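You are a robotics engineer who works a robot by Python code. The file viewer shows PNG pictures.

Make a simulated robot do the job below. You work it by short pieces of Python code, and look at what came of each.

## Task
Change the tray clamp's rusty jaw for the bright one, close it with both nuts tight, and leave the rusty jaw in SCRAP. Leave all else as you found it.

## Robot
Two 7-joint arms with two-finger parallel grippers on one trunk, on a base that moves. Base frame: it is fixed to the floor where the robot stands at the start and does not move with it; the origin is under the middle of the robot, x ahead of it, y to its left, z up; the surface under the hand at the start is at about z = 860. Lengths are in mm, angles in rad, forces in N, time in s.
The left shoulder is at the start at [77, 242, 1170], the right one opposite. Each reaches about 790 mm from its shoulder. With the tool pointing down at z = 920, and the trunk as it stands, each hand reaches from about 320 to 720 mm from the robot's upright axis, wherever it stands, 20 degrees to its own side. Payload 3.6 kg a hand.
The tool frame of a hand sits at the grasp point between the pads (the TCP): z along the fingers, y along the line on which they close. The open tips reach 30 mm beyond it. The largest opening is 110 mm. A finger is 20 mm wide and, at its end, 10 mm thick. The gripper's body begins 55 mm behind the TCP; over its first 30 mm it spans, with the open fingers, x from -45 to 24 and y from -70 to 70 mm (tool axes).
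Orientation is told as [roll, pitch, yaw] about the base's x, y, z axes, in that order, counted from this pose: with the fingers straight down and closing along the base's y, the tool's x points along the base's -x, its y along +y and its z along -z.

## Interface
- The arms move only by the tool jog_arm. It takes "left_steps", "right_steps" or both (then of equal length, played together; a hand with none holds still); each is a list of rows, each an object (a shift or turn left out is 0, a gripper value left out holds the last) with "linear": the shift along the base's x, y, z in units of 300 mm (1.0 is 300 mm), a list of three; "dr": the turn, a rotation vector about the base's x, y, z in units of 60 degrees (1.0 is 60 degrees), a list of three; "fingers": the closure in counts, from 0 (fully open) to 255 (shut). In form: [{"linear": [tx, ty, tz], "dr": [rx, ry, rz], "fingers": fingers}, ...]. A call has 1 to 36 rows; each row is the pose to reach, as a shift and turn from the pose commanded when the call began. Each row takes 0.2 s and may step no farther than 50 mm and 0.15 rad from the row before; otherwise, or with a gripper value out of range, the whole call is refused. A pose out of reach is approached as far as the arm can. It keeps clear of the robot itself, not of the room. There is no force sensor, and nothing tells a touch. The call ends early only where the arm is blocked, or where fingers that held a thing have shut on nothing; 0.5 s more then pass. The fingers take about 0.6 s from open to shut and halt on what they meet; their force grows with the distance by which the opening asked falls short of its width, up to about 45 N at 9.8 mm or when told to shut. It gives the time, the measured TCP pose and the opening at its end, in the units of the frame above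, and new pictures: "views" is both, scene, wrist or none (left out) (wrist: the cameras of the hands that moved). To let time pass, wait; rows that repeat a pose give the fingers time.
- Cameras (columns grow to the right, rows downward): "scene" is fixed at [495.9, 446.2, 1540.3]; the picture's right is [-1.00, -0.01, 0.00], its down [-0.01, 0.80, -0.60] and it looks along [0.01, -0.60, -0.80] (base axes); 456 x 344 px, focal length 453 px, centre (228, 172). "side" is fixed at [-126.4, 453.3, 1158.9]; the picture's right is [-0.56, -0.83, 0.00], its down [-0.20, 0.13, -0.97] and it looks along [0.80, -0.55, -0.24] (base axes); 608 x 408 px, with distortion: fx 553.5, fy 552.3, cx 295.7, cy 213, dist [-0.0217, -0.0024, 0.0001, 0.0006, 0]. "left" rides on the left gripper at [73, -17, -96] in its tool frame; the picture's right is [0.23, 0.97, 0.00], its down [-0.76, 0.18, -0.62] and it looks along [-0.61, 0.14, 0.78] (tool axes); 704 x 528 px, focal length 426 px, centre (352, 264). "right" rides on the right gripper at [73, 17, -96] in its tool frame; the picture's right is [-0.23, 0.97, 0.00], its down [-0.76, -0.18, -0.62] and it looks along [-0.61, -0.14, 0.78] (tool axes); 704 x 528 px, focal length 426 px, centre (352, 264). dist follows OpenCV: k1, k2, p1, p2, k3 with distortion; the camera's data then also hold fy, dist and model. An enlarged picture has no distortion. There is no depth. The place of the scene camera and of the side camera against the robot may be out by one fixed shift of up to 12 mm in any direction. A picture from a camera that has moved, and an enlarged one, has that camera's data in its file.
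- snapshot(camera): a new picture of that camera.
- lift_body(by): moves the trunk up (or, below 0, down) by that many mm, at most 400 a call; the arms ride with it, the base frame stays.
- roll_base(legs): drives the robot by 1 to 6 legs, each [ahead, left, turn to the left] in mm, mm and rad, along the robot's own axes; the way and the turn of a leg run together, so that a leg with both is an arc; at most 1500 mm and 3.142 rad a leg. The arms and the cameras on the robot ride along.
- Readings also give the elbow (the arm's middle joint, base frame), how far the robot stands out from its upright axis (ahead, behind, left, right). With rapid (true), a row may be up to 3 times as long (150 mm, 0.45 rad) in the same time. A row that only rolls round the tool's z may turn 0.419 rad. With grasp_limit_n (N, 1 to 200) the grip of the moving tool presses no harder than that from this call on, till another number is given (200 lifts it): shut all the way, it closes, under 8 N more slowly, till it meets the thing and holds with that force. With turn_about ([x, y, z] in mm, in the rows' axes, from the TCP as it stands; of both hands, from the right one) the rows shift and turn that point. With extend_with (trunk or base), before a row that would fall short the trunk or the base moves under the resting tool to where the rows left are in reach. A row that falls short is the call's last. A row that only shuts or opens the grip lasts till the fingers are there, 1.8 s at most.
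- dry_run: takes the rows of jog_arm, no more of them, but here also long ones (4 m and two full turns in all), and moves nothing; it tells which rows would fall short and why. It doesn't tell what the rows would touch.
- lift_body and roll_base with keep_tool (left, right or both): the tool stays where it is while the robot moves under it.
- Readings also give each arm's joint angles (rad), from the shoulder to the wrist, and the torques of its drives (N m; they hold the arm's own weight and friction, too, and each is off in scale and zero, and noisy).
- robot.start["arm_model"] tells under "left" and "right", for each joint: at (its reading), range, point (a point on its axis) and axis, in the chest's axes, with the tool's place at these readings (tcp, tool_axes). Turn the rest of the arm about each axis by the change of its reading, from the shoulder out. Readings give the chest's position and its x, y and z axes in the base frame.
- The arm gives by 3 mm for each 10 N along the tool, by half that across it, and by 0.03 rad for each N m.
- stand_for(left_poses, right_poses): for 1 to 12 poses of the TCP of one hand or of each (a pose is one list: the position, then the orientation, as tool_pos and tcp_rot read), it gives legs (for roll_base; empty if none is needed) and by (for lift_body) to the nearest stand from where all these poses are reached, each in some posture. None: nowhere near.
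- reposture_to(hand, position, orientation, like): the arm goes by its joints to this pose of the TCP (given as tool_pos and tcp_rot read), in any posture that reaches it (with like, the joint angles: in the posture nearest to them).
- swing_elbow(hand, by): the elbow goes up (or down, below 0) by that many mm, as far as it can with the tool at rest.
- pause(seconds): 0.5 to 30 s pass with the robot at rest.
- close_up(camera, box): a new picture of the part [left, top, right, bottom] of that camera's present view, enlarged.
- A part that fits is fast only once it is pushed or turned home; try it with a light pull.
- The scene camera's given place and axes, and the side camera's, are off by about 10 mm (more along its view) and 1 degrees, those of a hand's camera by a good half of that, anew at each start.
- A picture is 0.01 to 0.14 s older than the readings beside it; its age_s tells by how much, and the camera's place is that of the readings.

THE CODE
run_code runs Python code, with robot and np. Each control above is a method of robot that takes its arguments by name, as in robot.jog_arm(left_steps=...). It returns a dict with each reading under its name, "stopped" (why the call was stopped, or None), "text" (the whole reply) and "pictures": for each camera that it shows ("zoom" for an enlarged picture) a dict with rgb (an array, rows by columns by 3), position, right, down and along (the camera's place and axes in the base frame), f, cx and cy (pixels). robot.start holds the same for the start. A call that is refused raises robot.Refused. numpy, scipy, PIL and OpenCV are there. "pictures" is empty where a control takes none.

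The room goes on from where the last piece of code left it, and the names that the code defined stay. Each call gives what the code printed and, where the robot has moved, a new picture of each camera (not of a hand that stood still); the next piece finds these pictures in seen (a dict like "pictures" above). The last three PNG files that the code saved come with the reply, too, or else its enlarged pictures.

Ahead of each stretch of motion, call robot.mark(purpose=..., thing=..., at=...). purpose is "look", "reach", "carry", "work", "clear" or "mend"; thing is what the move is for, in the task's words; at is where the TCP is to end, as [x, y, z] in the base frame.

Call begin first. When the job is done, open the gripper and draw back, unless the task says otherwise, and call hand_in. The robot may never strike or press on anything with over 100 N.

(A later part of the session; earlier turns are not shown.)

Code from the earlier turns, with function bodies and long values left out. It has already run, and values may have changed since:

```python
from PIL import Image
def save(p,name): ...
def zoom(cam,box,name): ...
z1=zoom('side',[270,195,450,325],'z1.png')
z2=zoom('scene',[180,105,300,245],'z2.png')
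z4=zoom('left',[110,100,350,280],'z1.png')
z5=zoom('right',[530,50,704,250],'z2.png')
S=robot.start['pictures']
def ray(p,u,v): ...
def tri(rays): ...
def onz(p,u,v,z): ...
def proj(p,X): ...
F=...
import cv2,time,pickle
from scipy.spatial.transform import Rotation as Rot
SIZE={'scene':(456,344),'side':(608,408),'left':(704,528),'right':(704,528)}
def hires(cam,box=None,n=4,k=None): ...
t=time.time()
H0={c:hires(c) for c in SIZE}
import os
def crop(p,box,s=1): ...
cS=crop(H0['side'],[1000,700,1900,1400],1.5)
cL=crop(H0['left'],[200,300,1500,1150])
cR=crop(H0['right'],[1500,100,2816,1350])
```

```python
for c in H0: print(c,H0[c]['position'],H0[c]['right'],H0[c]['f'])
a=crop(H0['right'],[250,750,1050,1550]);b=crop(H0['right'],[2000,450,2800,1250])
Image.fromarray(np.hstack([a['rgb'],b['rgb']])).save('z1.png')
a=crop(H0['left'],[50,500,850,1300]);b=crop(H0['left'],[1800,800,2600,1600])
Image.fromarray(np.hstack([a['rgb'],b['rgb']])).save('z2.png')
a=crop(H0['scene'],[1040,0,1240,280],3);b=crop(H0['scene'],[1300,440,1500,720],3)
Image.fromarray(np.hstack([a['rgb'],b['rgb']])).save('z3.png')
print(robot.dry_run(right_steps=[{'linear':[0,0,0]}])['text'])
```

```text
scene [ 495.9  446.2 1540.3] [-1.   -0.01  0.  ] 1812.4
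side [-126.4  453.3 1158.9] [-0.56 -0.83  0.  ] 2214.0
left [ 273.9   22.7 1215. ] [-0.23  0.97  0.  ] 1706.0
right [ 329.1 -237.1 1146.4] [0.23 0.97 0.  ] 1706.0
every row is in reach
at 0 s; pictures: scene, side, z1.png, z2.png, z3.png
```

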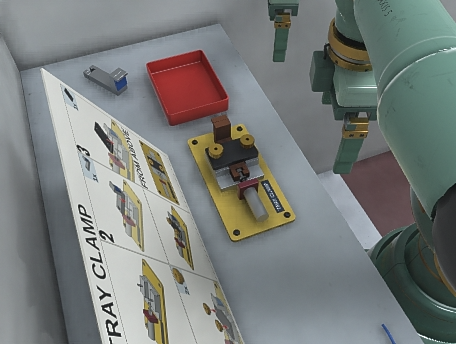

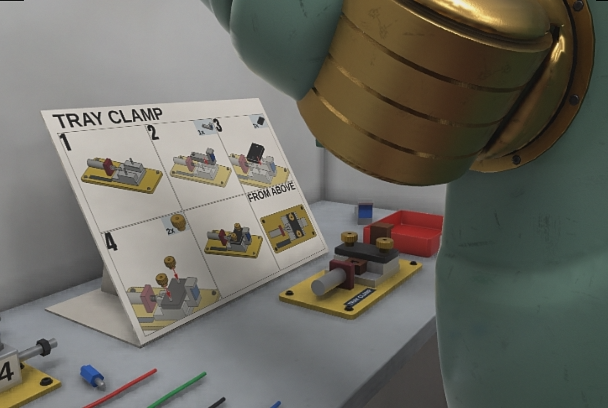

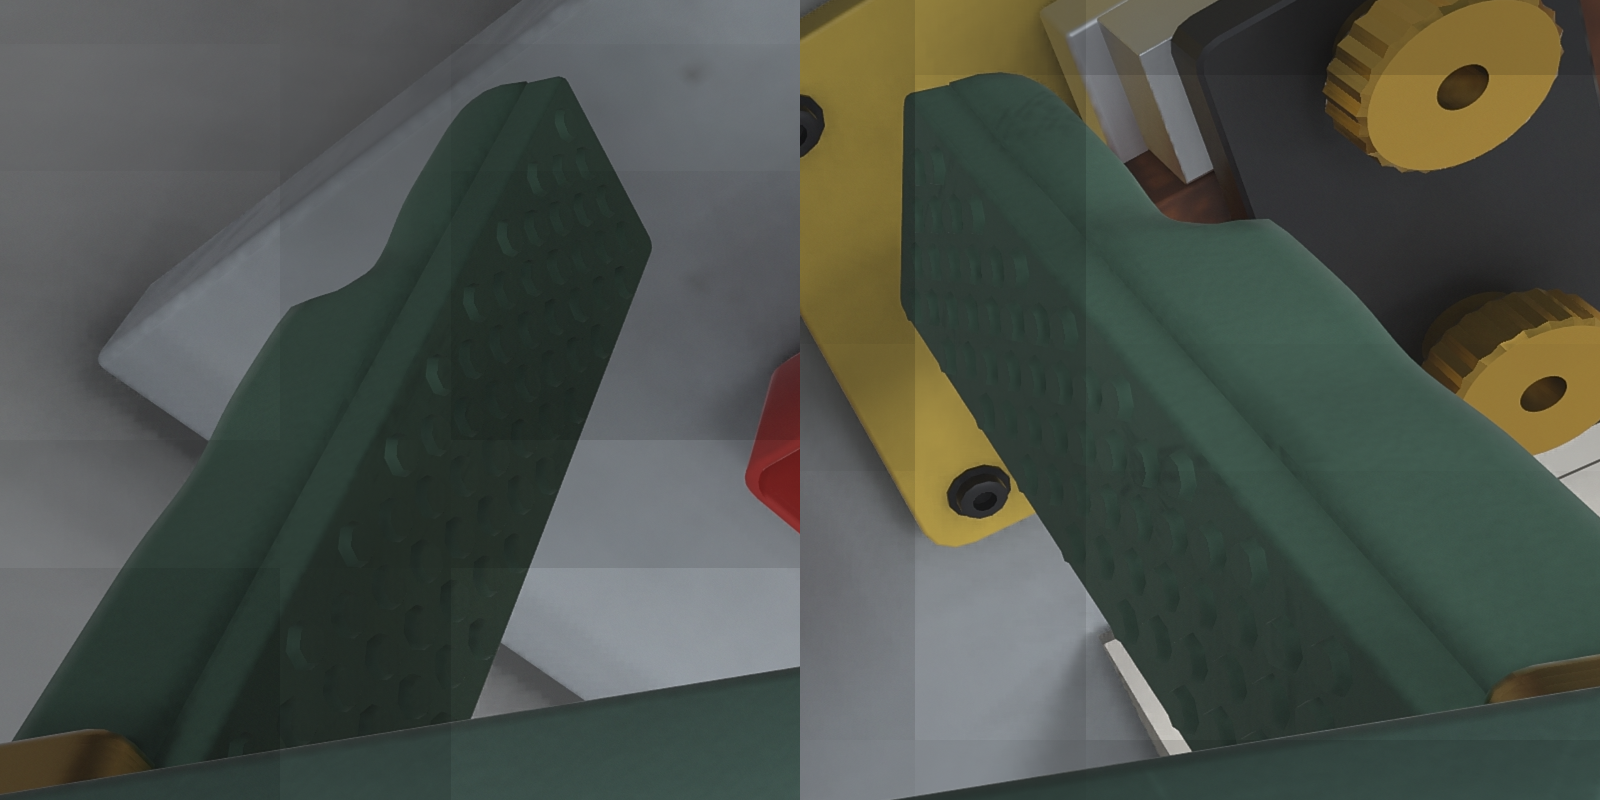

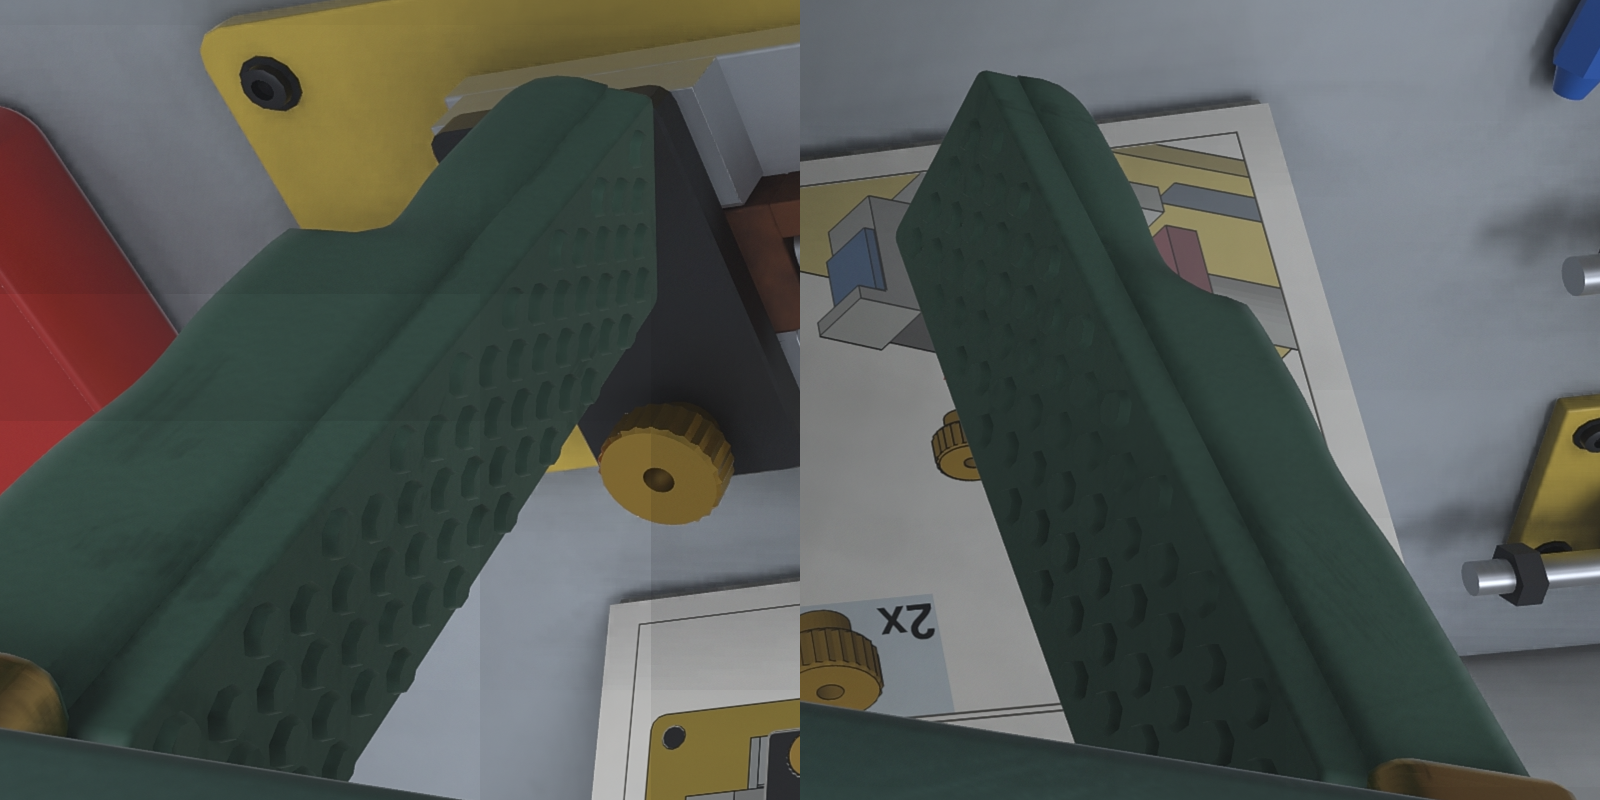

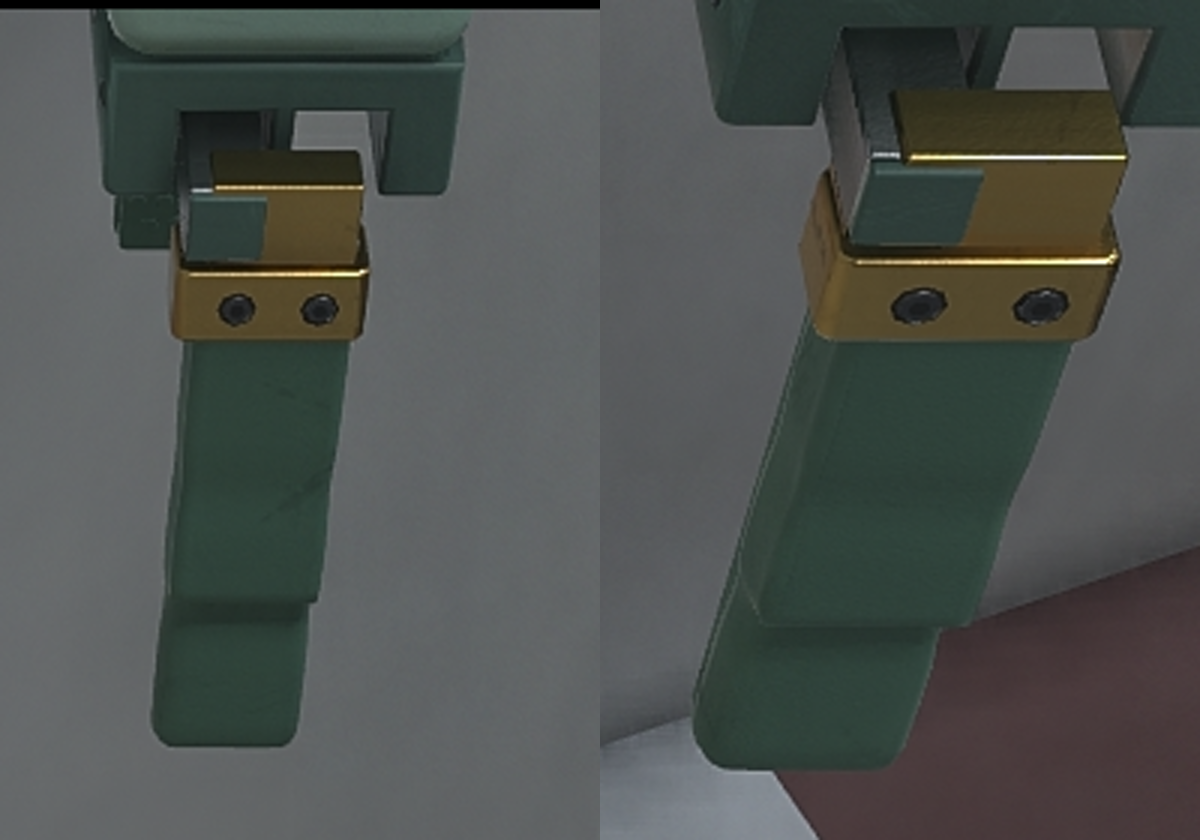

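```python
from scipy.optimize import least_squares
R0=np.diag([-1.,1,-1])
def Rtool(rpy): return Rot.from_euler('xyz',rpy).as_matrix()@R0
def Rz(a): return Rot.from_euler('z',a).as_matrix()
def camR(p):
    M=np.array([p['right'],p['down'],p['along']]).T
    U,_,V=np.linalg.svd(M);return U@V
st=robot.start
for h in('left','right'):
    Rt=Rtool(st[h+'_tcp_rot']);print(h,Rt.T@(H0[h]['position']-st[h+'_tool_pos']));print(np.round(Rt.T@camR(H0[h]),4).tolist())
MOUNT={'left':(np.array([73,-16.7,-96.4]),Rtool(st['left_tcp_rot']).T@camR(H0['left'])),
       'right':(np.array([73,16.7,-96.4]),Rtool(st['right_tcp_rot']).T@camR(H0['right']))}
PAR={} # name -> [value, prior, sigma]
def par(n,v,s=None): PAR[n]=[v,v,s]
for c,(s,r) in {'scene':(8,.015),'side':(8,.015),'left':(3.5,.008),'right':(3.5,.008)}.items():
    for i in range(3): par(f'{c}t{i}',0,s);par(f'{c}r{i}',0,r)
for n,v in dict(x0=487,y0=-83,psi=.38,hn=30,zn=921,sb=48,sb2=48,aL=135,aR=-75,zs=865,lb1=-50,lb2=-33,la1=50,la2=125,zp=860,bb=42,baL=48,baR=-28,zb=872).items(): par(n,v)
par('fw',9.5,.7);par('fz',29.7,.4)
def L2W(P,l): return np.array([P['x0'],P['y0'],0])+Rz(P['psi'])@np.array(l,float)
PT={'nutN':lambda P:(-P['hn'],0,P['zn']),'nutF':lambda P:(P['hn'],0,P['zn']),
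 'sNL':lambda P:(-P['sb'],P['aL'],P['zs']),'sFL':lambda P:(P['sb2'],P['aL'],P['zs']),
 'sNR':lambda P:(-P['sb'],P['aR'],P['zs']),'sFR':lambda P:(P['sb2'],P['aR'],P['zs']),
 'L1':lambda P:(P['lb1'],P['la1'],P['zp']),'L2':lambda P:(P['lb2'],P['la1'],P['zp']),
 'L3':lambda P:(P['lb1'],P['la2'],P['zp']),'L4':lambda P:(P['lb2'],P['la2'],P['zp']),
 'bNL':lambda P:(-P['bb'],P['baL'],P['zb']),'bFL':lambda P:(P['bb'],P['baL'],P['zb']),'bNR':lambda P:(-P['bb'],P['baR'],P['zb']),'bFR':lambda P:(P['bb'],P['baR'],P['zb'])}
VIEW={};OBS=[]
def addview(name,p,st_=.5,sr=.0015):
    VIEW[name]=dict(cam=p['cam'],pos=np.array(p['position'],float),R=camR(p))
    if p['cam'] in('left','right'):
        for i in range(3): par(f'{name}_t{i}',0,st_);par(f'{name}_r{i}',0,sr)
def vec(P,n): return np.array([P.get(n+str(i),0) for i in range(3)])
def campose(P,cam,pos,R,name=None):
    if name and cam in('left','right'):
        pos=pos+vec(P,name+'_t');R=Rot.from_rotvec(vec(P,name+'_r')).as_matrix()@R
    return pos+R@vec(P,cam+'t'),R@Rot.from_rotvec(vec(P,cam+'r')).as_matrix()
def obs(view,p,d,s=1.5):
    for k,(u,v) in d.items(): OBS.append((view,k,(u-p['cx'])/p['f'],(v-p['cy'])/p['f'],s/p['f']))
def free(n,X):
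    for i in range(3): par(f'{n}_{i}',X[i])
FIX={}
def point(P,k):
    if k in PT: return L2W(P,PT[k](P))
    if k in FIX: return FIX[k](P)
    return vec(P,k+'_')
FOBS=[] # finger corners: cam, sx, sy, gap, x, y
def fobs(cam,p,gap,d):
    for (sx,sy),(u,v) in d.items(): FOBS.append((cam,sx,sy,gap,(u-p['cx'])/p['f'],(v-p['cy'])/p['f']))
def solve(verbose=True):
    global P
    names=list(PAR)
    def res(x,show=False):
        P=dict(zip(names,x));r=[]
        C={n:campose(P,v['cam'],v['pos'],v['R'],n) for n,v in VIEW.items()}
        X={k:point(P,k) for k in {o[1] for o in OBS}}
        for view,k,a,b,s in OBS:
            o,R=C[view];d=R.T@(X[k]-o);e=[(d[0]/d[2]-a)/s,(d[1]/d[2]-b)/s];r+=e
            if show and np.hypot(*e)>2.2: print('  res',view,k,np.round(e,1))
        M={c:campose(P,c,*MOUNT[c]) for c in MOUNT}
        for cam,sx,sy,gap,a,b in FOBS:
            o,R=M[cam];d=R.T@(np.array([sx*P['fw'],sy*gap/2,P['fz']])-o);s=4/1706;e=[(d[0]/d[2]-a)/s,(d[1]/d[2]-b)/s];r+=e
            if show and np.hypot(*e)>1.5: print('  fres',cam,sx,sy,np.round(e,1))
        r+=[(P[n]-v[1])/v[2] for n,v in PAR.items() if v[2]]
        return np.array(r)
    s=least_squares(res,[PAR[n][0] for n in names],x_scale='jac',loss='soft_l1',f_scale=2.5)
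    for n,v in zip(names,s.x): PAR[n][0]=v
    P=dict(zip(names,s.x));sd=dict(zip(names,np.sqrt(np.diag(np.linalg.pinv(s.jac.T@s.jac)))))
    res(s.x,True);print('cost',s.cost,len(s.fun)-len(s.x))
    if verbose: print({n:(round(float(P[n]),4 if abs(sd[n])<.02 else 1),round(float(sd[n]),4 if sd[n]<.02 else 1)) for n in names if '_' not in n})
    return sd
for c in H0: addview(c+'0',H0[c],1.0)
obs('scene0',H0['scene'],dict(nutN=(989,557),nutF=(863,595),sNL=(1148,856),sFL=(945,928),sNR=(958,513),sFR=(778,566),L1=(1072,718),L2=(1042,728),L3=(1139,841),L4=(1109,852),bNL=(1056,699),bFL=(885,755)))
obs('side0',cS,dict(nutN=(809,389),nutF=(596,352),sNL=(594,792),sFL=(237,699),sNR=(981,522),L1=(761,691),L2=(706,678),L4=(557,778),bNL=(751,634),bNR=(899,537)),2)
obs('left0',cL,dict(nutF=(509,680),sNL=(1091,133),sFL=(1171,532),sNR=(112,290),L1=(711,187),L2=(734,255),L3=(1049,134),L4=(1063,204),bNL=(687,238),bFL=(808,577)))
obs('right0',cR,dict(nutN=(1163,437),nutF=(1243,744),sNR=(493,486),sFR=(685,851),bNR=(770,387)))
fobs('right',H0['right'],110.2,{(1,-1):(816,827),(-1,-1):(902,998),(1,1):(2105,546),(-1,1):(2101,755)})
fobs('left',H0['left'],110.2,{(1,-1):(703,596),(-1,-1):(707,803),(1,1):(1982,872),(-1,1):(1896,1037)})
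FIX['tipR0']=lambda P:np.array([402.3,-253.8+61,1049-29.5]);FIX['tipL0']=lambda P:np.array([346.7,39.1+61,1118.3-29.5])
obs('scene0',H0['scene'],dict(tipR0=(1040+225/3,746/3),tipL0=(1300+(802-600)/3,440+769/3)),6)
sd=solve()
```

```text
left [ 72.72 -16.33 -97.07]
[[0.2259, -0.7625, -0.6063], [0.9741, 0.1759, 0.1417], [-0.0014, -0.6226, 0.7825]]
right [ 73.2   16.8  -98.88]
[[-0.2267, -0.7612, -0.6076], [0.974, -0.177, -0.1417], [0.0003, -0.6239, 0.7815]]
cost 13.679739543215486 75
{'scenet0': (11.8, 4.1), 'scener0': (0.0011, 0.0052), 'scenet1': (-6.2, 4.0), 'scener1': (0.0014, 0.0052), 'scenet2': (6.6, 3.8), 'scener2': (0.0042, 0.0039), 'sidet0': (0.1, 3.5), 'sider0': (-0.0022, 0.0041), 'sidet1': (-2.4, 3.5), 'sider1': (-0.0095, 0.0042), 'sidet2': (-1.5, 4.2), 'sider2': (-0.0012, 0.0038), 'leftt0': (4.9, 0.7), 'leftr0': (0.001, 0.0045), 'leftt1': (-0.6, 0.7), 'leftr1': (-0.0026, 0.004), 'leftt2': (-4.2, 0.6), 'leftr2': (-0.0058, 0.0024), 'rightt0': (-3.4, 0.8), 'rightr0': (-0.0013, 0.0044), 'rightt1': (2.6, 0.7), 'rightr1': (0.0002, 0.0046), 'rightt2': (-2.9, 0.5), 'rightr2': (0.0052, 0.0028), 'x0': (483.7, 1.2), 'y0': (-82.3, 1.0), 'psi': (0.3884, 0.0027), 'hn': (30.0, 0.2), 'zn': (925.3, 1.6), 'sb': (46.8, 0.3), 'sb2': (47.2, 0.5), 'aL': (138.7, 0.7), 'aR': (-74.7, 0.5), 'zs': (872.1, 1.9), 'lb1': (-47.2, 0.4), 'lb2': (-32.6, 0.3), 'la1': (58.3, 0.5), 'la2': (129.6, 0.7), 'zp': (869.0, 1.9), 'bb': (41.3, 0.3), 'baL': (53.6, 0.4), 'baR': (-32.1, 0.3), 'zb': (880.1, 1.8), 'fw': (9.6, 0.1), 'fz': (29.7, 0.4)}
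at 0 s; pictures: none, as the robot has not moved
```

```python
def cal(p,name=None,cam=None):
    cam=cam or p['cam']
    o,R=campose(P,cam,np.array(p['position'],float),camR(p),name)
    q=dict(p);q.update(position=o,right=R[:,0],down=R[:,1],along=R[:,2]);return q
def W2L(X): return Rz(-P['psi'])@(np.array(X)-[P['x0'],P['y0'],0])
def W(*l): return L2W(P,l)
sc=cal(H0['scene']);sd_=cal(cS);le=cal(cL,'left0');ri=cal(cR,'right0')
def T(n,*a):
    x,e=tri([ray(*b) for b in a]);print(n,x,'local',W2L(x),e);return x
T('post top near-left',(sc,923,493),(sd_,821,318))
T('post top far-left',(sc,861,510),(sd_,721,302))
T('lip near',(sc,906,458),(sd_,863,297))
T('jaw tail near top',(sc,998,687),(sd_,660,544),(le,689,394))
T('jaw tail far top',(sc,937,707),(le,736,516))
T('guide N left top',(sc,1035,629),(sd_,800,537),(le,540,288),(ri,1240,181))
T('guide F left top',(sc,861,684),(sd_,501,480),(le,685,633))
T('cover NL top',(sc,1033,610),(sd_,817,495))
T('red top near-left',(sc,1035,729),(sd_,606,545),(le,829,384))
print('--- bright')
T('lip top A',(sc,510,290),(sd_,740,164))
T('lip top B',(sc,469,322),(sd_,654,164))
T('bottom B',(sc,474,382),(sd_,648,298))
print('tail',onz(sc,371,260,876),onz(sc,332,290,876))
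print('--- tray')
T('tray FL',(sc,680,458),(sd_,684,320));T('tray NL',(sc,912,392),(sd_,1080,385));T('tray FR',(sc,587,254),(sd_,903,211))
print(onz(sc,806,201,895))
print('--- board')
T('board BR',(sc,668,617),(sd_,470,461),(le,461,804),(ri,806,994))
sfull=cal(H0['side'])
T('board TR',(sc,163,273),(sfull,259*4,98*4))
for u,v in[(877,95),(82,286),(1690,1370),(1270,700),(270,1370),(975,1370)]: x=onz(sc,u,v,861);print((u,v),x,W2L(x))
print('nut r',[W2L(onz(sc,u,v,P['zn'])) for u,v in[(961,557),(1018,557),(834,595),(892,595)]])
```

```text
post top near-left [ 486.11 -125.32  932.17] local [-14.1  -40.71 932.17] [0.6, 0.6]
post top far-left [ 513.93 -115.32  931.64] local [ 15.44 -41.99 931.64] [0.4, 0.4]
lip near [ 493.96 -147.16  932.58] local [-15.11 -63.9  932.58] [0.2, 0.2]
jaw tail near top [451.85 -43.06 895.96] local [-14.66  48.4  895.96] [0.4, 0.1, 0.3]
jaw tail far top [478.81 -31.82 896.1 ] local [ 14.55  48.59 896.1 ] [0.3, 0.3]
guide N left top [434.62 -73.06 897.51] local [-41.97  27.16 897.51] [1.7, 0.9, 0.8, 0.3]
guide F left top [512.54 -41.91 896.53] local [ 41.94  26.48 896.53] [1.8, 0.9, 0.9]
cover NL top [436.11 -78.85 906.22] local [-42.78  21.23 906.22] [0.3, 0.3]
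red top near-left [437.08 -13.71 905.82] local [-17.22  81.15 905.82] [0.0, 0.1, 0.2]
--- bright
lip top A [ 700.04 -285.9   911.87] local [ 123.09 -270.34  911.87] [0.5, 0.5]
lip top B [ 717.57 -262.46  911.35] local [ 148.19 -255.29  911.35] [0.8, 0.8]
bottom B [ 726.13 -269.53  861.78] local [ 153.44 -265.07  861.78] [0.0, 0.0]
tail [ 793.11 -350.6   876.  ] [ 809.73 -325.64  876.  ]
--- tray
tray FL [ 605.14 -181.71  895.48] local [  74.71 -137.98  895.48] [0.4, 0.4]
tray NL [ 492.   -229.77  894.88] local [ -48.21 -139.61  894.88] [0.0, 0.0]
tray FR [ 668.27 -332.51  896.  ] local [  76.04 -301.45  896.  ] [0.2, 0.2]
[ 552.31 -379.58  895.  ]
--- board
board BR [ 606.98 -104.11  865.51] local [105.8  -66.85 865.51] [1.8, 1.5, 0.3, 0.6]
board TR [ 748.29  -49.84 1123.49] local [ 257.14  -70.13 1123.49] [0.6, 0.6]
(877, 95) [ 516.7  -525.19  861.  ] [-137.21 -422.39  861.  ]
(82, 286) [ 957.77 -345.02  861.  ] [ 339.24 -422.65  861.  ]
(1690, 1370) [203.94 238.54 861.  ] [-137.47  402.9   861.  ]
(1270, 700) [324.16 -63.23 861.  ] [-140.48   78.09  861.  ]
(270, 1370) [721.15 243.67 861.  ] [343.16 211.8  861.  ]
(975, 1370) [464.23 241.12 861.  ] [104.41 306.73 861.  ]
nut r [array([-18.31,  -4.97, 925.27]), array([-41.95,   4.45, 925.27]), array([ 41.95,  -5.29, 925.27]), array([ 18.29,   4.14, 925.27])]
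at 0 s; pictures: none, as the robot has not moved
```

```python
psi=P['psi']
def pose(X,yaw): return [float(X[0]),float(X[1]),float(X[2]),0,0,float((yaw+np.pi)%(2*np.pi)-np.pi)]
rp=[pose(W(-30,0,946),0),pose(W(30,0,946),0),pose(W(-95,0,900),0),pose(W(0,-48,920),psi+np.pi/2),pose((722,-284,900),-.6),pose((722,-284,980),-.6),pose(W(14,-260,905),psi+np.pi/2)]
lp=[pose(W(0,0,928),psi-np.pi/2),pose(W(0,160,1000),psi-np.pi/2)]
print(robot.stand_for(left_poses=lp,right_poses=rp)['text'])
CMD={'left':[np.array([346.7,39.1,1118.3]),0.],'right':[np.array([402.2,-253.9,1049.]),0.]}
def row(h,X,yaw,f=None):
    r={'linear':((np.array(X,float)-CMD[h][0])/300).tolist(),'dr':[0,0,float((yaw-CMD[h][1])/(np.pi/3))]}
    if f is not None:r['fingers']=int(round(f))
    return r
print(robot.dry_run(right_steps=[row('right',(722,-284,980),-.6),row('right',(722,-284,900),-.6)])['text'])
for b in(-30,30):
  for y0 in(-1.2,-1,-.8,-.6):
    print(b,y0,robot.dry_run(right_steps=[row('right',W(b,0,1000),y0),row('right',W(b,0,946),y0)]+[row('right',W(b,0,946),y0+k*.4) for k in range(1,16)])['text'])
```

```text
legs: [[150.0, -75.0, 0.0], [0.0, 0.0, 0.262]]
by: 100.0
right hand would fall short: row 1, 2 (row 1: the arm is stretched; short by 44.0 mm and 0.087 rad; the last pose is in reach with the trunk moved by -150.0 mm; with extend_with the robot looks for a place from which the rows are in reach)
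-30 -1.2 every row is in reach
-30 -1 every row is in reach
-30 -0.8 every row is in reach
-30 -0.6 every row is in reach
30 -1.2 every row is in reach
30 -1 every row is in reach
30 -0.8 every row is in reach
30 -0.6 right hand would fall short: row 17 (row 17: joint 6, 7 at its end (1 is at the shoulder); short by 1.0 mm and 0.087 rad; another posture of the arm reaches the last pose; with extend_with the robot looks for a place from which the rows are in reach)
at 0 s; pictures: scene, side
```

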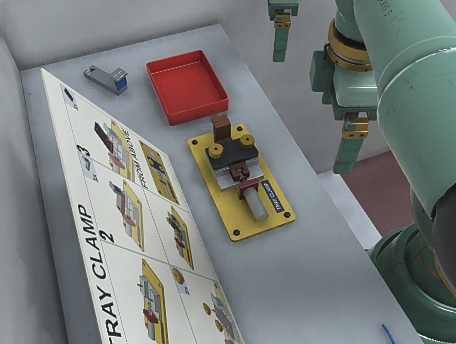

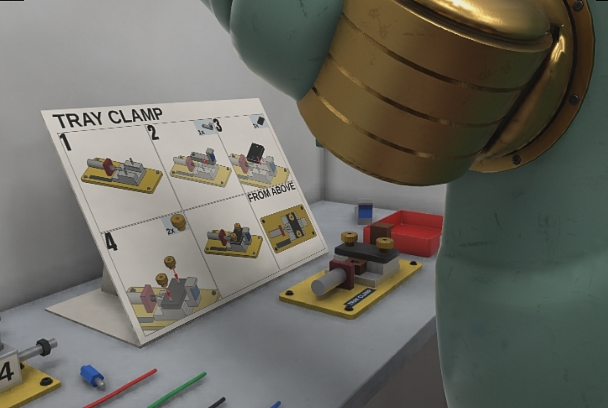

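```python
def RR(yaw,tilt=0.):  # tilt>0: fingers point ahead along the hand's heading
    return Rz(yaw)@Rot.from_euler('y',-tilt).as_matrix()
CMD={'left':np.array([346.7,39.1,1118.3,0,0,0.]),'right':np.array([402.2,-253.9,1049.,0,0,0.])} # x y z yaw tilt fingers
def row(h,s):
    c=CMD[h]
    rv=Rot.from_matrix(RR(s[3],s[4])@RR(c[3],c[4]).T).as_rotvec()
    if abs(s[4]-c[4])<1e-9: rv=np.array([0,0,s[3]-c[3]])
    return {'linear':((np.array(s[:3],float)-c[:3])/300).tolist(),'dr':(rv/(np.pi/3)).tolist(),'fingers':int(round(s[5]))}
def st6(X,yaw,tilt=0,f=0): return np.array([X[0],X[1],X[2],yaw,tilt,f],float)
def cnt(gap): return 255*(1-gap/110)
for t in(.15,.25,.3,.35,.45):
    print(t,robot.dry_run(right_steps=[row('right',st6(W(14,-260,980),1.0,t)),row('right',st6((722,-284,960),-.6,t)),row('right',st6((722,-284,900),-.6,t)),row('right',st6((735,-284,900),-.6,t)),row('right',st6((750,-284,900),-.6,t))])['text'])
r0=cal(dict(S['right'],cam='right'))
print('wall foot',W2L(onz(r0,210,0,0)),W2L(onz(r0,262,62,0)))
```

```text
0.15 right hand would fall short: row 2, 3, 4, 5 (row 2: the arm is stretched; short by 16.0 mm and 0.175 rad; the last pose is in reach with the trunk moved by -150.0 mm; with extend_with the robot looks for a place from which the rows are in reach)
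0.25 right hand would fall short: row 3, 4, 5 (row 3: the arm is stretched; short by 48.0 mm and 0.017 rad; the last pose is in reach with the trunk moved by -100.0 mm; with extend_with the robot looks for a place from which the rows are in reach)
0.3 right hand would fall short: row 4, 5 (row 4: the arm is stretched; short by 13.0 mm and 0.0 rad; the last pose is in reach with the trunk moved by -200.0 mm; with extend_with the robot looks for a place from which the rows are in reach)
0.35 right hand would fall short: row 4, 5 (row 4: the arm is stretched; short by 6.0 mm and 0.0 rad; the last pose is in reach with the trunk moved by -50.0 mm; with extend_with the robot looks for a place from which the rows are in reach)
0.45 right hand would fall short: row 5 (row 5: the arm is stretched; short by 8.0 mm and 0.0 rad; the last pose is in reach with the trunk moved by -150.0 mm; with extend_with the robot looks for a place from which the rows are in reach)
wall foot [-278.39 -431.25    0.  ] [-110.68 -425.33    0.  ]
at 0 s; pictures: scene, side
```

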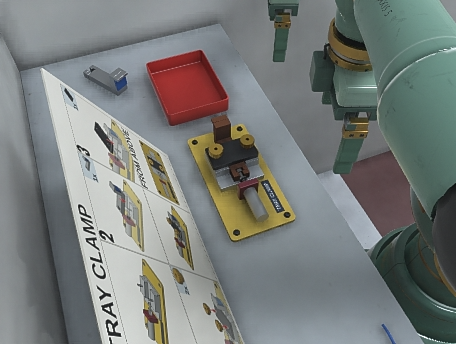

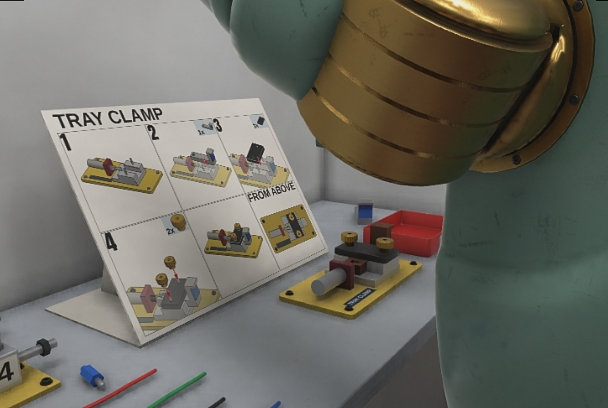

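```python
LOG=[]
def path(h,wps,v=35.,w=.14,ease=True,smooth=True):
    # rows through waypoints, corners rounded, eased at both ends
    pts=[CMD[h].copy()]+[np.array(p,float) for p in wps]
    cost=[max(np.linalg.norm(b[:3]-a[:3])/v,np.hypot(b[3]-a[3],b[4]-a[4])/w,1e-6) for a,b in zip(pts,pts[1:])]
    s=np.r_[0,np.cumsum(cost)];n=max(1,int(np.ceil(s[-1]+(1 if ease else 0))))
    wgt=np.ones(n)
    if ease and n>2: wgt[0]=wgt[-1]=.5
    u=np.cumsum(wgt)/wgt.sum()*s[-1]
    A=np.array(pts)
    return [np.array([np.interp(x,s,A[:,j]) for j in range(6)]) for x in u]
def show(r,hs):
    for h in hs: print(h,'t',r['time'],'stop',r['stopped'],'pos',r[h+'_tool_pos'],'err',np.array(r[h+'_tool_pos'])-CMD[h][:3],'rot',r[h+'_tcp_rot'],'gap',r[h+'_finger_gap'],'\n    q',r[h+'_joint angles'],'tq',r[h+'_joint torques'],'chest',r['chest position'])
def run(right=None,left=None,quiet=False,**kw):
    global last
    seq={h:list(s) for h,s in(('right',right),('left',left)) if s is not None}
    n=max(len(s) for s in seq.values())
    for s in seq.values(): s+= [s[-1]]*(n-len(s))
    r=robot.jog_arm(**{h+'_steps':[row(h,x) for x in s] for h,s in seq.items()},**kw)
    for h,s in seq.items(): CMD[h]=np.array(s[-1],float)
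    last=r;LOG.append(({h:CMD[h].copy() for h in CMD},{a:b for a,b in r.items() if a!='pictures'}))
    if not quiet: show(r,seq)
    if r['stopped']: print(r['text']);raise RuntimeError('stopped')
    return r
X=W(-30,0,985)
robot.mark(purpose='reach',thing='near nut',at=W(-30,0,946).tolist())
r=run(path('right',[st6(X,-.8,0,cnt(42))]))
print(r['text'])
```

```text
right t 2.0 stop None pos [455.2, -94.6, 984.7] err [-0.78 -0.94 -0.3 ] rot [-0.002, -0.002, -0.8] gap 41.4 
    q [1.794, 0.51, -1.628, 1.862, 2.203, -1.855, 2.74] tq [13.84, -0.1, 7.84, 0.19, -0.08, -0.01, 0.02] chest [59.2, -0.2, 1172.5]
time: 2.0
left_tool_pos: [346.4, 38.8, 1118.5]
left_tcp_rot: [0.0, -0.001, 0.001]
left_finger_gap: 110.1
left_joint angles: [2.325, 0.367, -1.689, 2.042, 2.637, -1.71, 2.122]
left_joint torques: [10.34, 2.3, 4.79, -2.85, -0.07, 0.01, -0.01]
left_elbow: [327.6, 325.1, 1337.4]
right_tool_pos: [455.2, -94.6, 984.7]
right_tcp_rot: [-0.002, -0.002, -0.8]
right_finger_gap: 41.4
right_joint angles: [1.794, 0.51, -1.628, 1.862, 2.203, -1.855, 2.74]
right_joint torques: [13.84, -0.1, 7.84, 0.19, -0.08, -0.01, 0.02]
right_elbow: [363.3, -366.4, 1186.0]
right joints allow a turn about the tool's z of: [1.047, -6.283]
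trunk travel left (down, up): [-287.0, 476.0]
robot x, y, heading: [2.6, -1.9, -0.0]
stands out: [512.0, 323.0, 384.0, 427.0]
chest position: [59.2, -0.2, 1172.5]
chest axes: [[0.9871, 0.0, -0.1603], [0.0, 1.0, 0.0001], [0.1603, -0.0001, 0.9871]]
at 2 s; pictures: scene, right, side
```

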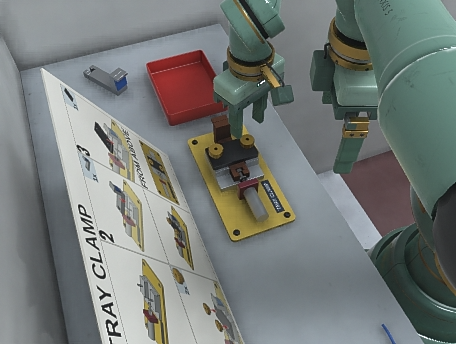

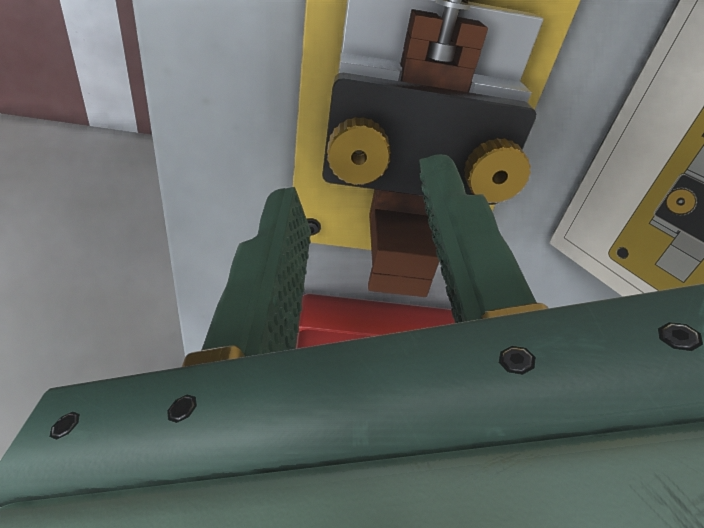

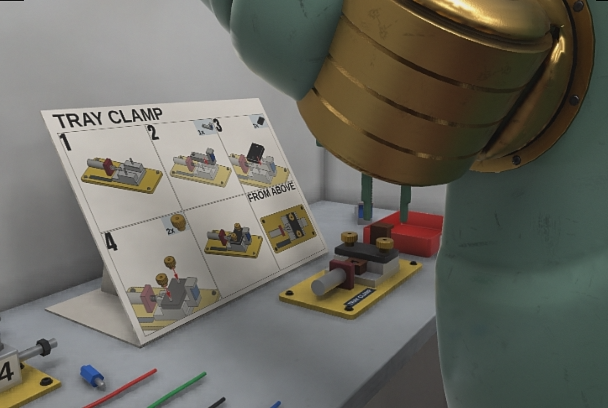

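```python
R1=hires('right',[260,0,590,310]);save(R1,'z1.png')
def zm(cam,X,n=6):
    Wd,Hh=SIZE[cam]
    p=cal(dict(robot.snapshot(camera=cam)['pictures'][cam],cam=cam)) if cam in('left','right') else cal(dict(S[cam],cam=cam))
    u,v=proj(p,X) if len(X)==3 else X
    w,h=Wd/n,Hh/n;x0=min(max(0,u-w/2),Wd-w);y0=min(max(0,v-h/2),Hh-h)
    z=robot.close_up(camera=cam,box=[int(round(x0)),int(round(y0)),int(round(x0+w)),int(round(y0+h))])['pictures']['zoom']
    z=dict(z,cam=cam);return z
def big(p,s=2): return crop(p,[0,0,p['rgb'].shape[1],p['rgb'].shape[0]],s)
D1=big(zm('side',W(-10,0,935),5));save(D1,'z2.png')
C1=big(zm('scene',W(-20,0,935),5),3);save(C1,'z3.png')
print(R1['position'],Rtool(last['right_tcp_rot']).T@(R1['position']-last['right_tool_pos']))
print(proj(cal(R1),W(-30,0,P['zn'])),proj(cal(R1),W(30,0,P['zn'])))
```

```text
[ 417.2  -30.4 1082.1] [ 72.33  17.27 -97.58]
[408.92 630.53] [978.79 709.45]
at 2 s; pictures: z1.png, z2.png, z3.png
```

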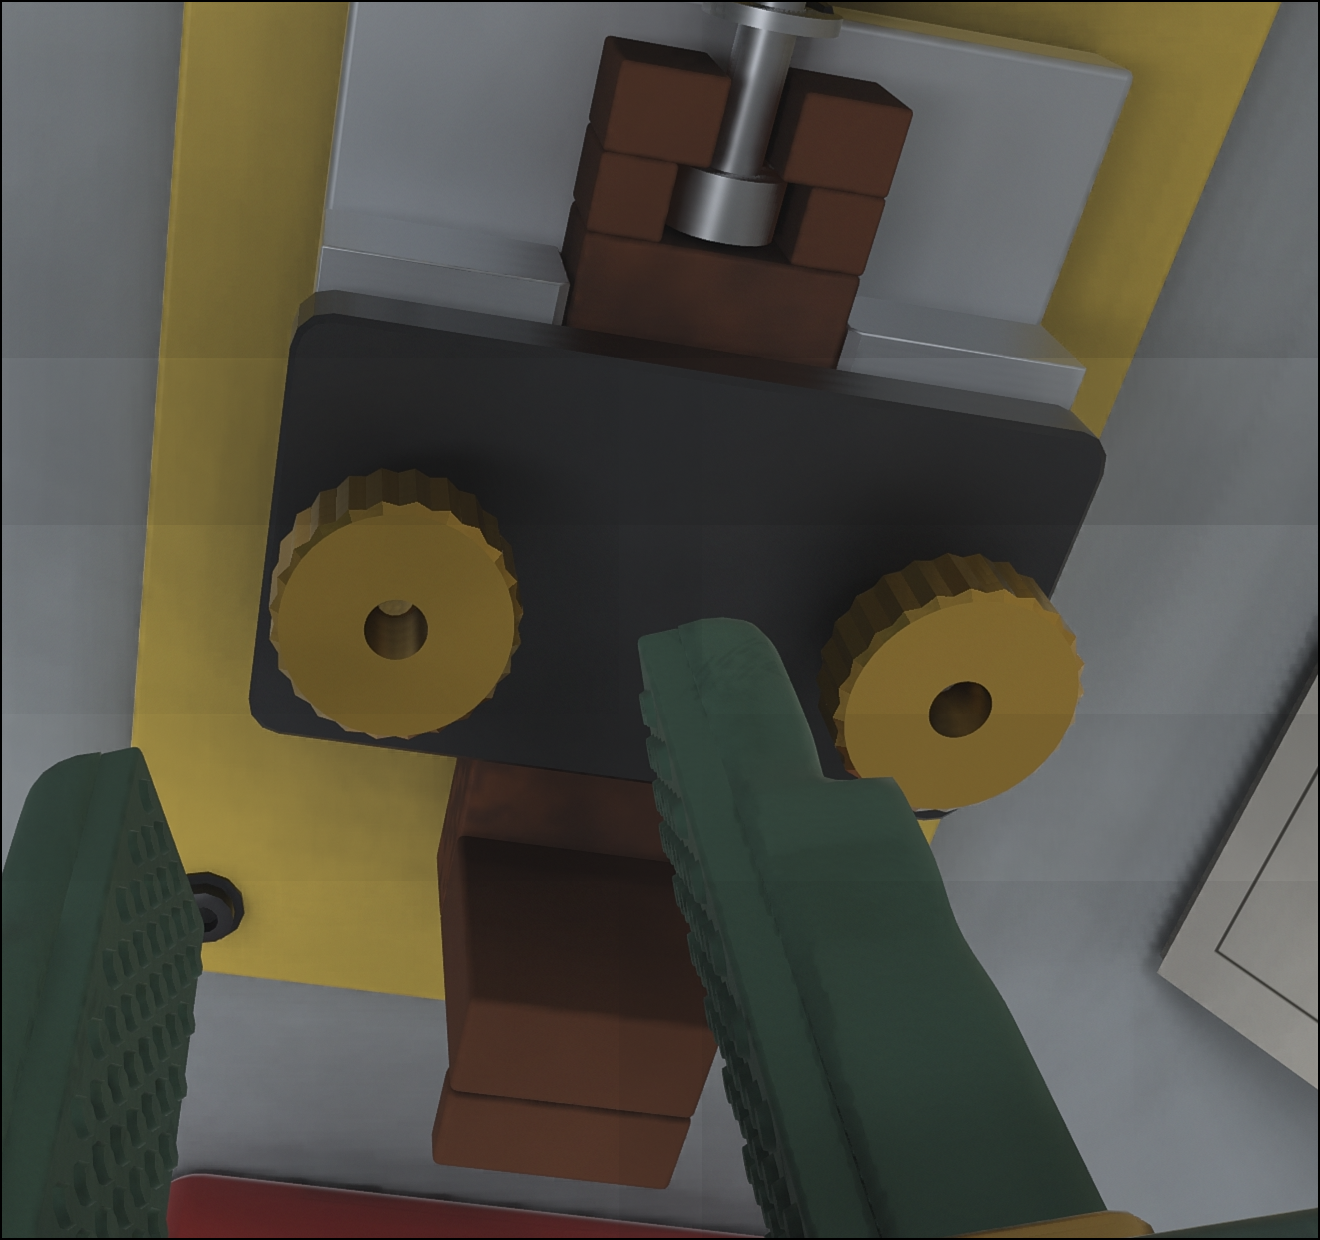

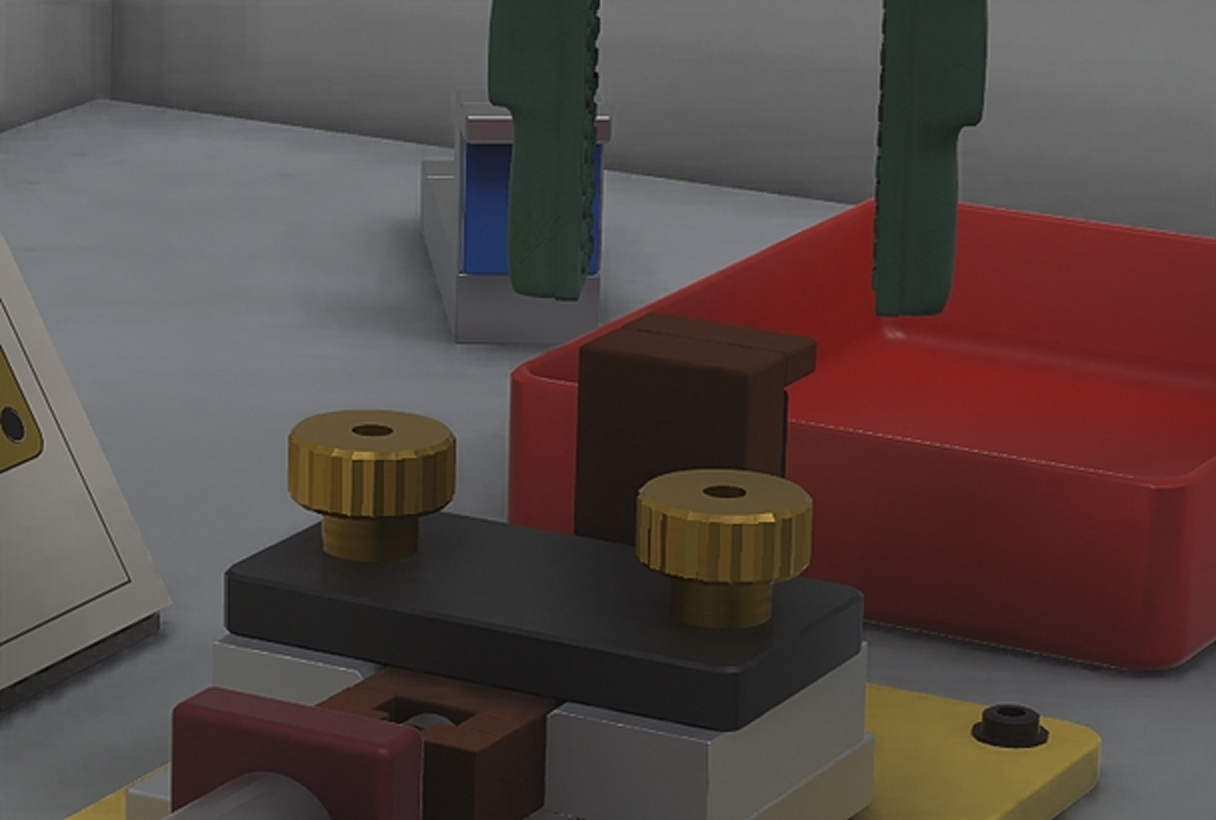

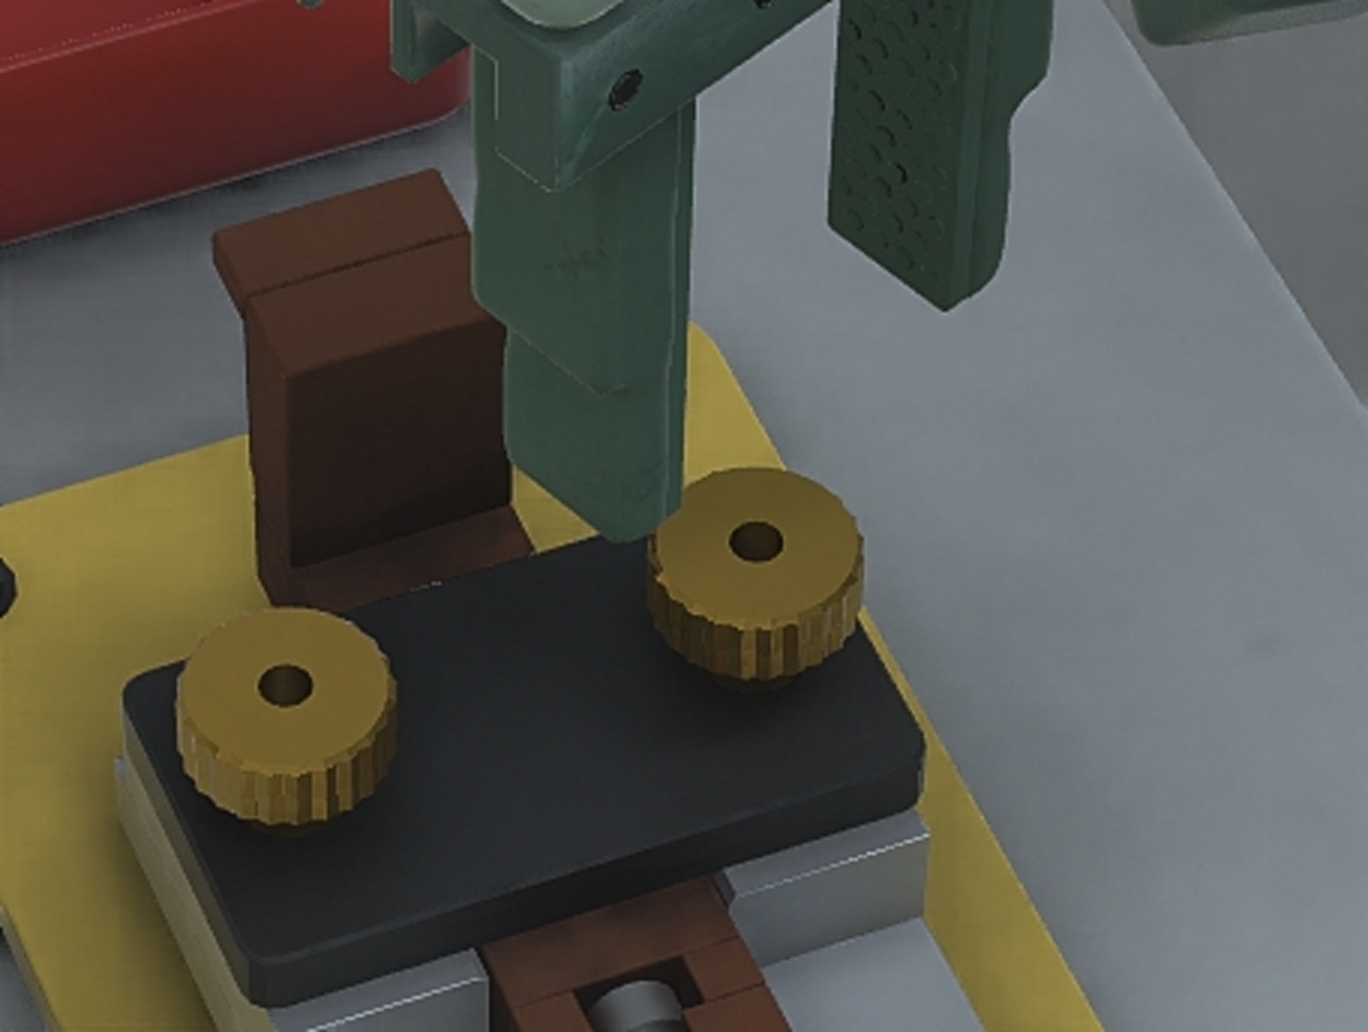

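```python
addview('right1',R1,.5)
obs('right1',R1,dict(nutN=(396,629),nutF=(960.5,709.5),bFL=(1130,80),sNR=(206,919)))
fobs('right',R1,41.7,{(1,-1):(139,747),(-1,-1):(204,925),(1,1):(640,637)})
def toolpose(P,name):
    v=VIEW[name];pos=v['pos']+vec(P,name+'_t');R=Rot.from_rotvec(vec(P,name+'_r')).as_matrix()@v['R']
    t,Rm=MOUNT[v['cam']];Rt=R@Rm.T;return pos-Rt@t,Rt
def tipfn(name,sx,sy,gap):
    def f(P):
        o,R=toolpose(P,name);return o+R@np.array([sx*P['fw'],sy*gap/2,P['fz']])
    return f
FIX['f1a']=tipfn('right1',1,-1,41.7);FIX['f1b']=tipfn('right1',-1,-1,41.7);FIX['f1c']=tipfn('right1',1,1,41.7)
obs('scene0',C1,dict(f1a=(946,311),f1b=(829,225)),4);obs('scene0',C1,dict(nutN=(756,541),nutF=(285.5,685)),2)
obs('side0',D1,dict(f1a=(877,315),f1c=(580,300)),3);obs('side0',D1,dict(nutN=(724.5,491.5),nutF=(372,430),sNR=(1012,712)),1.5)
sd=solve()
o,Rt=toolpose(P,'right1');print('tool',o,'cmd',CMD['right'],'nut',W(-P['hn'],0,P['zn']),'rel',W(-P['hn'],0,P['zn'])-o)
r1=cal(R1,'right1');d1=cal(D1);c1=cal(C1);le=cal(cL,'left0');sc=cal(H0['scene']);sd_=cal(cS);ri=cal(cR,'right0')
T('tail N',(r1,619,52),(d1,474,755),(le,689,394));T('tail F',(r1,913,110),(le,736,516))
T('guide N',(r1,323,247),(d1,709,742),(c1,928,833));T('guide F',(r1,1085,369),(d1,214,645))
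T('post FL',(c1,288,376),(d1,580,349));T('lip N',(c1,436,170),(d1,816,340),(r1,433,1161));T('lip F',(c1,212,233),(r1,668,1188))
for n,(u,v) in dict(a=(731,74),b=(711,167),c=(678,161),d=(662,240),e=(792,262),f=(812,187),g=(779,180),h=(804,88),N=(586,231),F=(859,276),gN=(567,284),gF=(849,328)).items(): print(n,W2L(onz(r1,u,v,P['zb']+16)))
for n,(u,v) in dict(h1=(682,168),h2=(668,220),h3=(771,240),h4=(786,184),r1=(714,165),r2=(762,174)).items(): print(n,W2L(onz(r1,u,v,P['zb']+8)))
```

```text
fres right 1 1 [-2.4  0.7]
cost 27.73021722107179 107
{'scenet0': (13.7, 3.5), 'scener0': (0.0045, 0.0045), 'scenet1': (-4.4, 3.5), 'scener1': (0.0006, 0.0045), 'scenet2': (14.4, 2.6), 'scener2': (0.0049, 0.0028), 'sidet0': (2.8, 2.6), 'sider0': (-0.0043, 0.0028), 'sidet1': (-4.2, 2.3), 'sider1': (-0.0104, 0.0032), 'sidet2': (2.0, 3.1), 'sider2': (0.0011, 0.0025), 'leftt0': (4.9, 0.7), 'leftr0': (0.003, 0.004), 'leftt1': (-0.3, 0.7), 'leftr1': (-0.0029, 0.0037), 'leftt2': (-4.0, 0.6), 'leftr2': (-0.005, 0.0022), 'rightt0': (-2.8, 0.5), 'rightr0': (-0.0006, 0.003), 'rightt1': (2.8, 0.5), 'rightr1': (-0.0024, 0.003), 'rightt2': (-3.1, 0.5), 'rightr2': (0.003, 0.0022), 'x0': (482.5, 0.6), 'y0': (-82.9, 0.5), 'psi': (0.387, 0.0023), 'hn': (29.8, 0.1), 'zn': (925.6, 0.8), 'sb': (46.5, 0.2), 'sb2': (46.8, 0.3), 'aL': (137.6, 0.5), 'aR': (-74.5, 0.3), 'zs': (872.7, 0.9), 'lb1': (-46.9, 0.3), 'lb2': (-32.4, 0.3), 'la1': (57.7, 0.4), 'la2': (128.6, 0.5), 'zp': (869.5, 0.9), 'bb': (41.1, 0.2), 'baL': (52.8, 0.3), 'baR': (-32.1, 0.3), 'zb': (880.5, 0.9), 'fw': (9.6, 0.1), 'fz': (29.7, 0.4)}
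tool [455.83 -94.5  986.17] cmd [455.98 -93.66 985.    -0.8    0.   157.64] nut [454.96 -94.15 925.57] rel [ -0.88   0.34 -60.6 ]
tail N [450.34 -43.4  895.97] local [-14.88  48.75 895.97] [0.6, 0.5, 0.7]
tail F [477.32 -32.53 896.95] local [ 14.21  48.63 896.95] [0.1, 0.1]
guide N [433.78 -73.12 896.75] local [-41.42  27.47 896.75] [0.2, 0.2, 0.2]
guide F [510.54 -41.76 896.21] local [ 41.49  27.54 896.21] [0.0, 0.0]
post FL [ 510.81 -114.3   931.86] local [ 14.36 -39.73 931.86] [0.1, 0.1]
lip N [ 493.47 -148.63  931.86] local [-14.65 -64.98 931.86] [0.1, 0.1, 0.2]
lip F [ 520.6  -137.55  932.04] local [ 14.65 -64.96 932.04] [0.0, 0.0]
a [ -4.21  48.99 896.49]
b [ -3.9   40.72 896.49]
c [ -7.33  40.76 896.49]
d [ -7.05  33.36 896.49]
e [  6.86  33.31 896.49]
f [  6.72  40.47 896.49]
g [  3.22  40.59 896.49]
h [  3.21  48.88 896.49]
N [-15.    33.03 896.49]
F [ 14.2   33.03 896.49]
gN [-15.8   27.72 896.49]
gF [ 14.84  27.88 896.49]
h1 [ -5.23  38.83 888.49]
h2 [ -5.39  33.72 888.49]
h3 [  6.07  33.45 888.49]
h4 [  6.03  38.98 888.49]
r1 [ -1.99  39.6  888.49]
r2 [  3.24  39.53 888.49]
at 2 s; pictures: none, as the robot has not moved
```

```python
NN=np.array([455.1,-93.7,942.3])
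robot.mark(purpose='reach',thing='near nut',at=NN.tolist())
r=run(path('right',[st6(NN,-.85,0,cnt(38))],v=18))
def hole(p,uv,rad=60):
    # centre of the dark bore in a brass nut's top, near uv
    u,v=int(uv[0]),int(uv[1]);im=p['rgb'][max(0,v-rad):v+rad,max(0,u-rad):u+rad].astype(np.float32)
    return im
R2=hires('right',[260,20,620,330]);save(R2,'z1.png')
print(R2['position'],Rtool(last['right_tcp_rot']).T@(R2['position']-last['right_tool_pos']))
print(proj(cal(R2),W(-P['hn'],0,P['zn'])),proj(cal(R2),W(P['hn'],0,P['zn'])))
D2=big(zm('side',W(-10,0,925),5));save(D2,'z2.png')
```

```text
right t 3.3 stop None pos [453.5, -93.5, 943.0] err [-1.6  0.2  0.7] rot [-0.002, 0.002, -0.85] gap 38.6 
    q [1.709, 0.508, -1.662, 1.857, 2.082, -1.785, 2.758] tq [13.7, -0.84, 7.45, 0.37, -0.07, 0.0, -0.05] chest [59.2, -0.1, 1172.5]
[ 419.2  -29.2 1039.6] [ 71.14  16.48 -96.49]
[422.41 780.65] [1132.13  844.01]
at 3 s; pictures: scene, right, side, z1.png, z2.png
```

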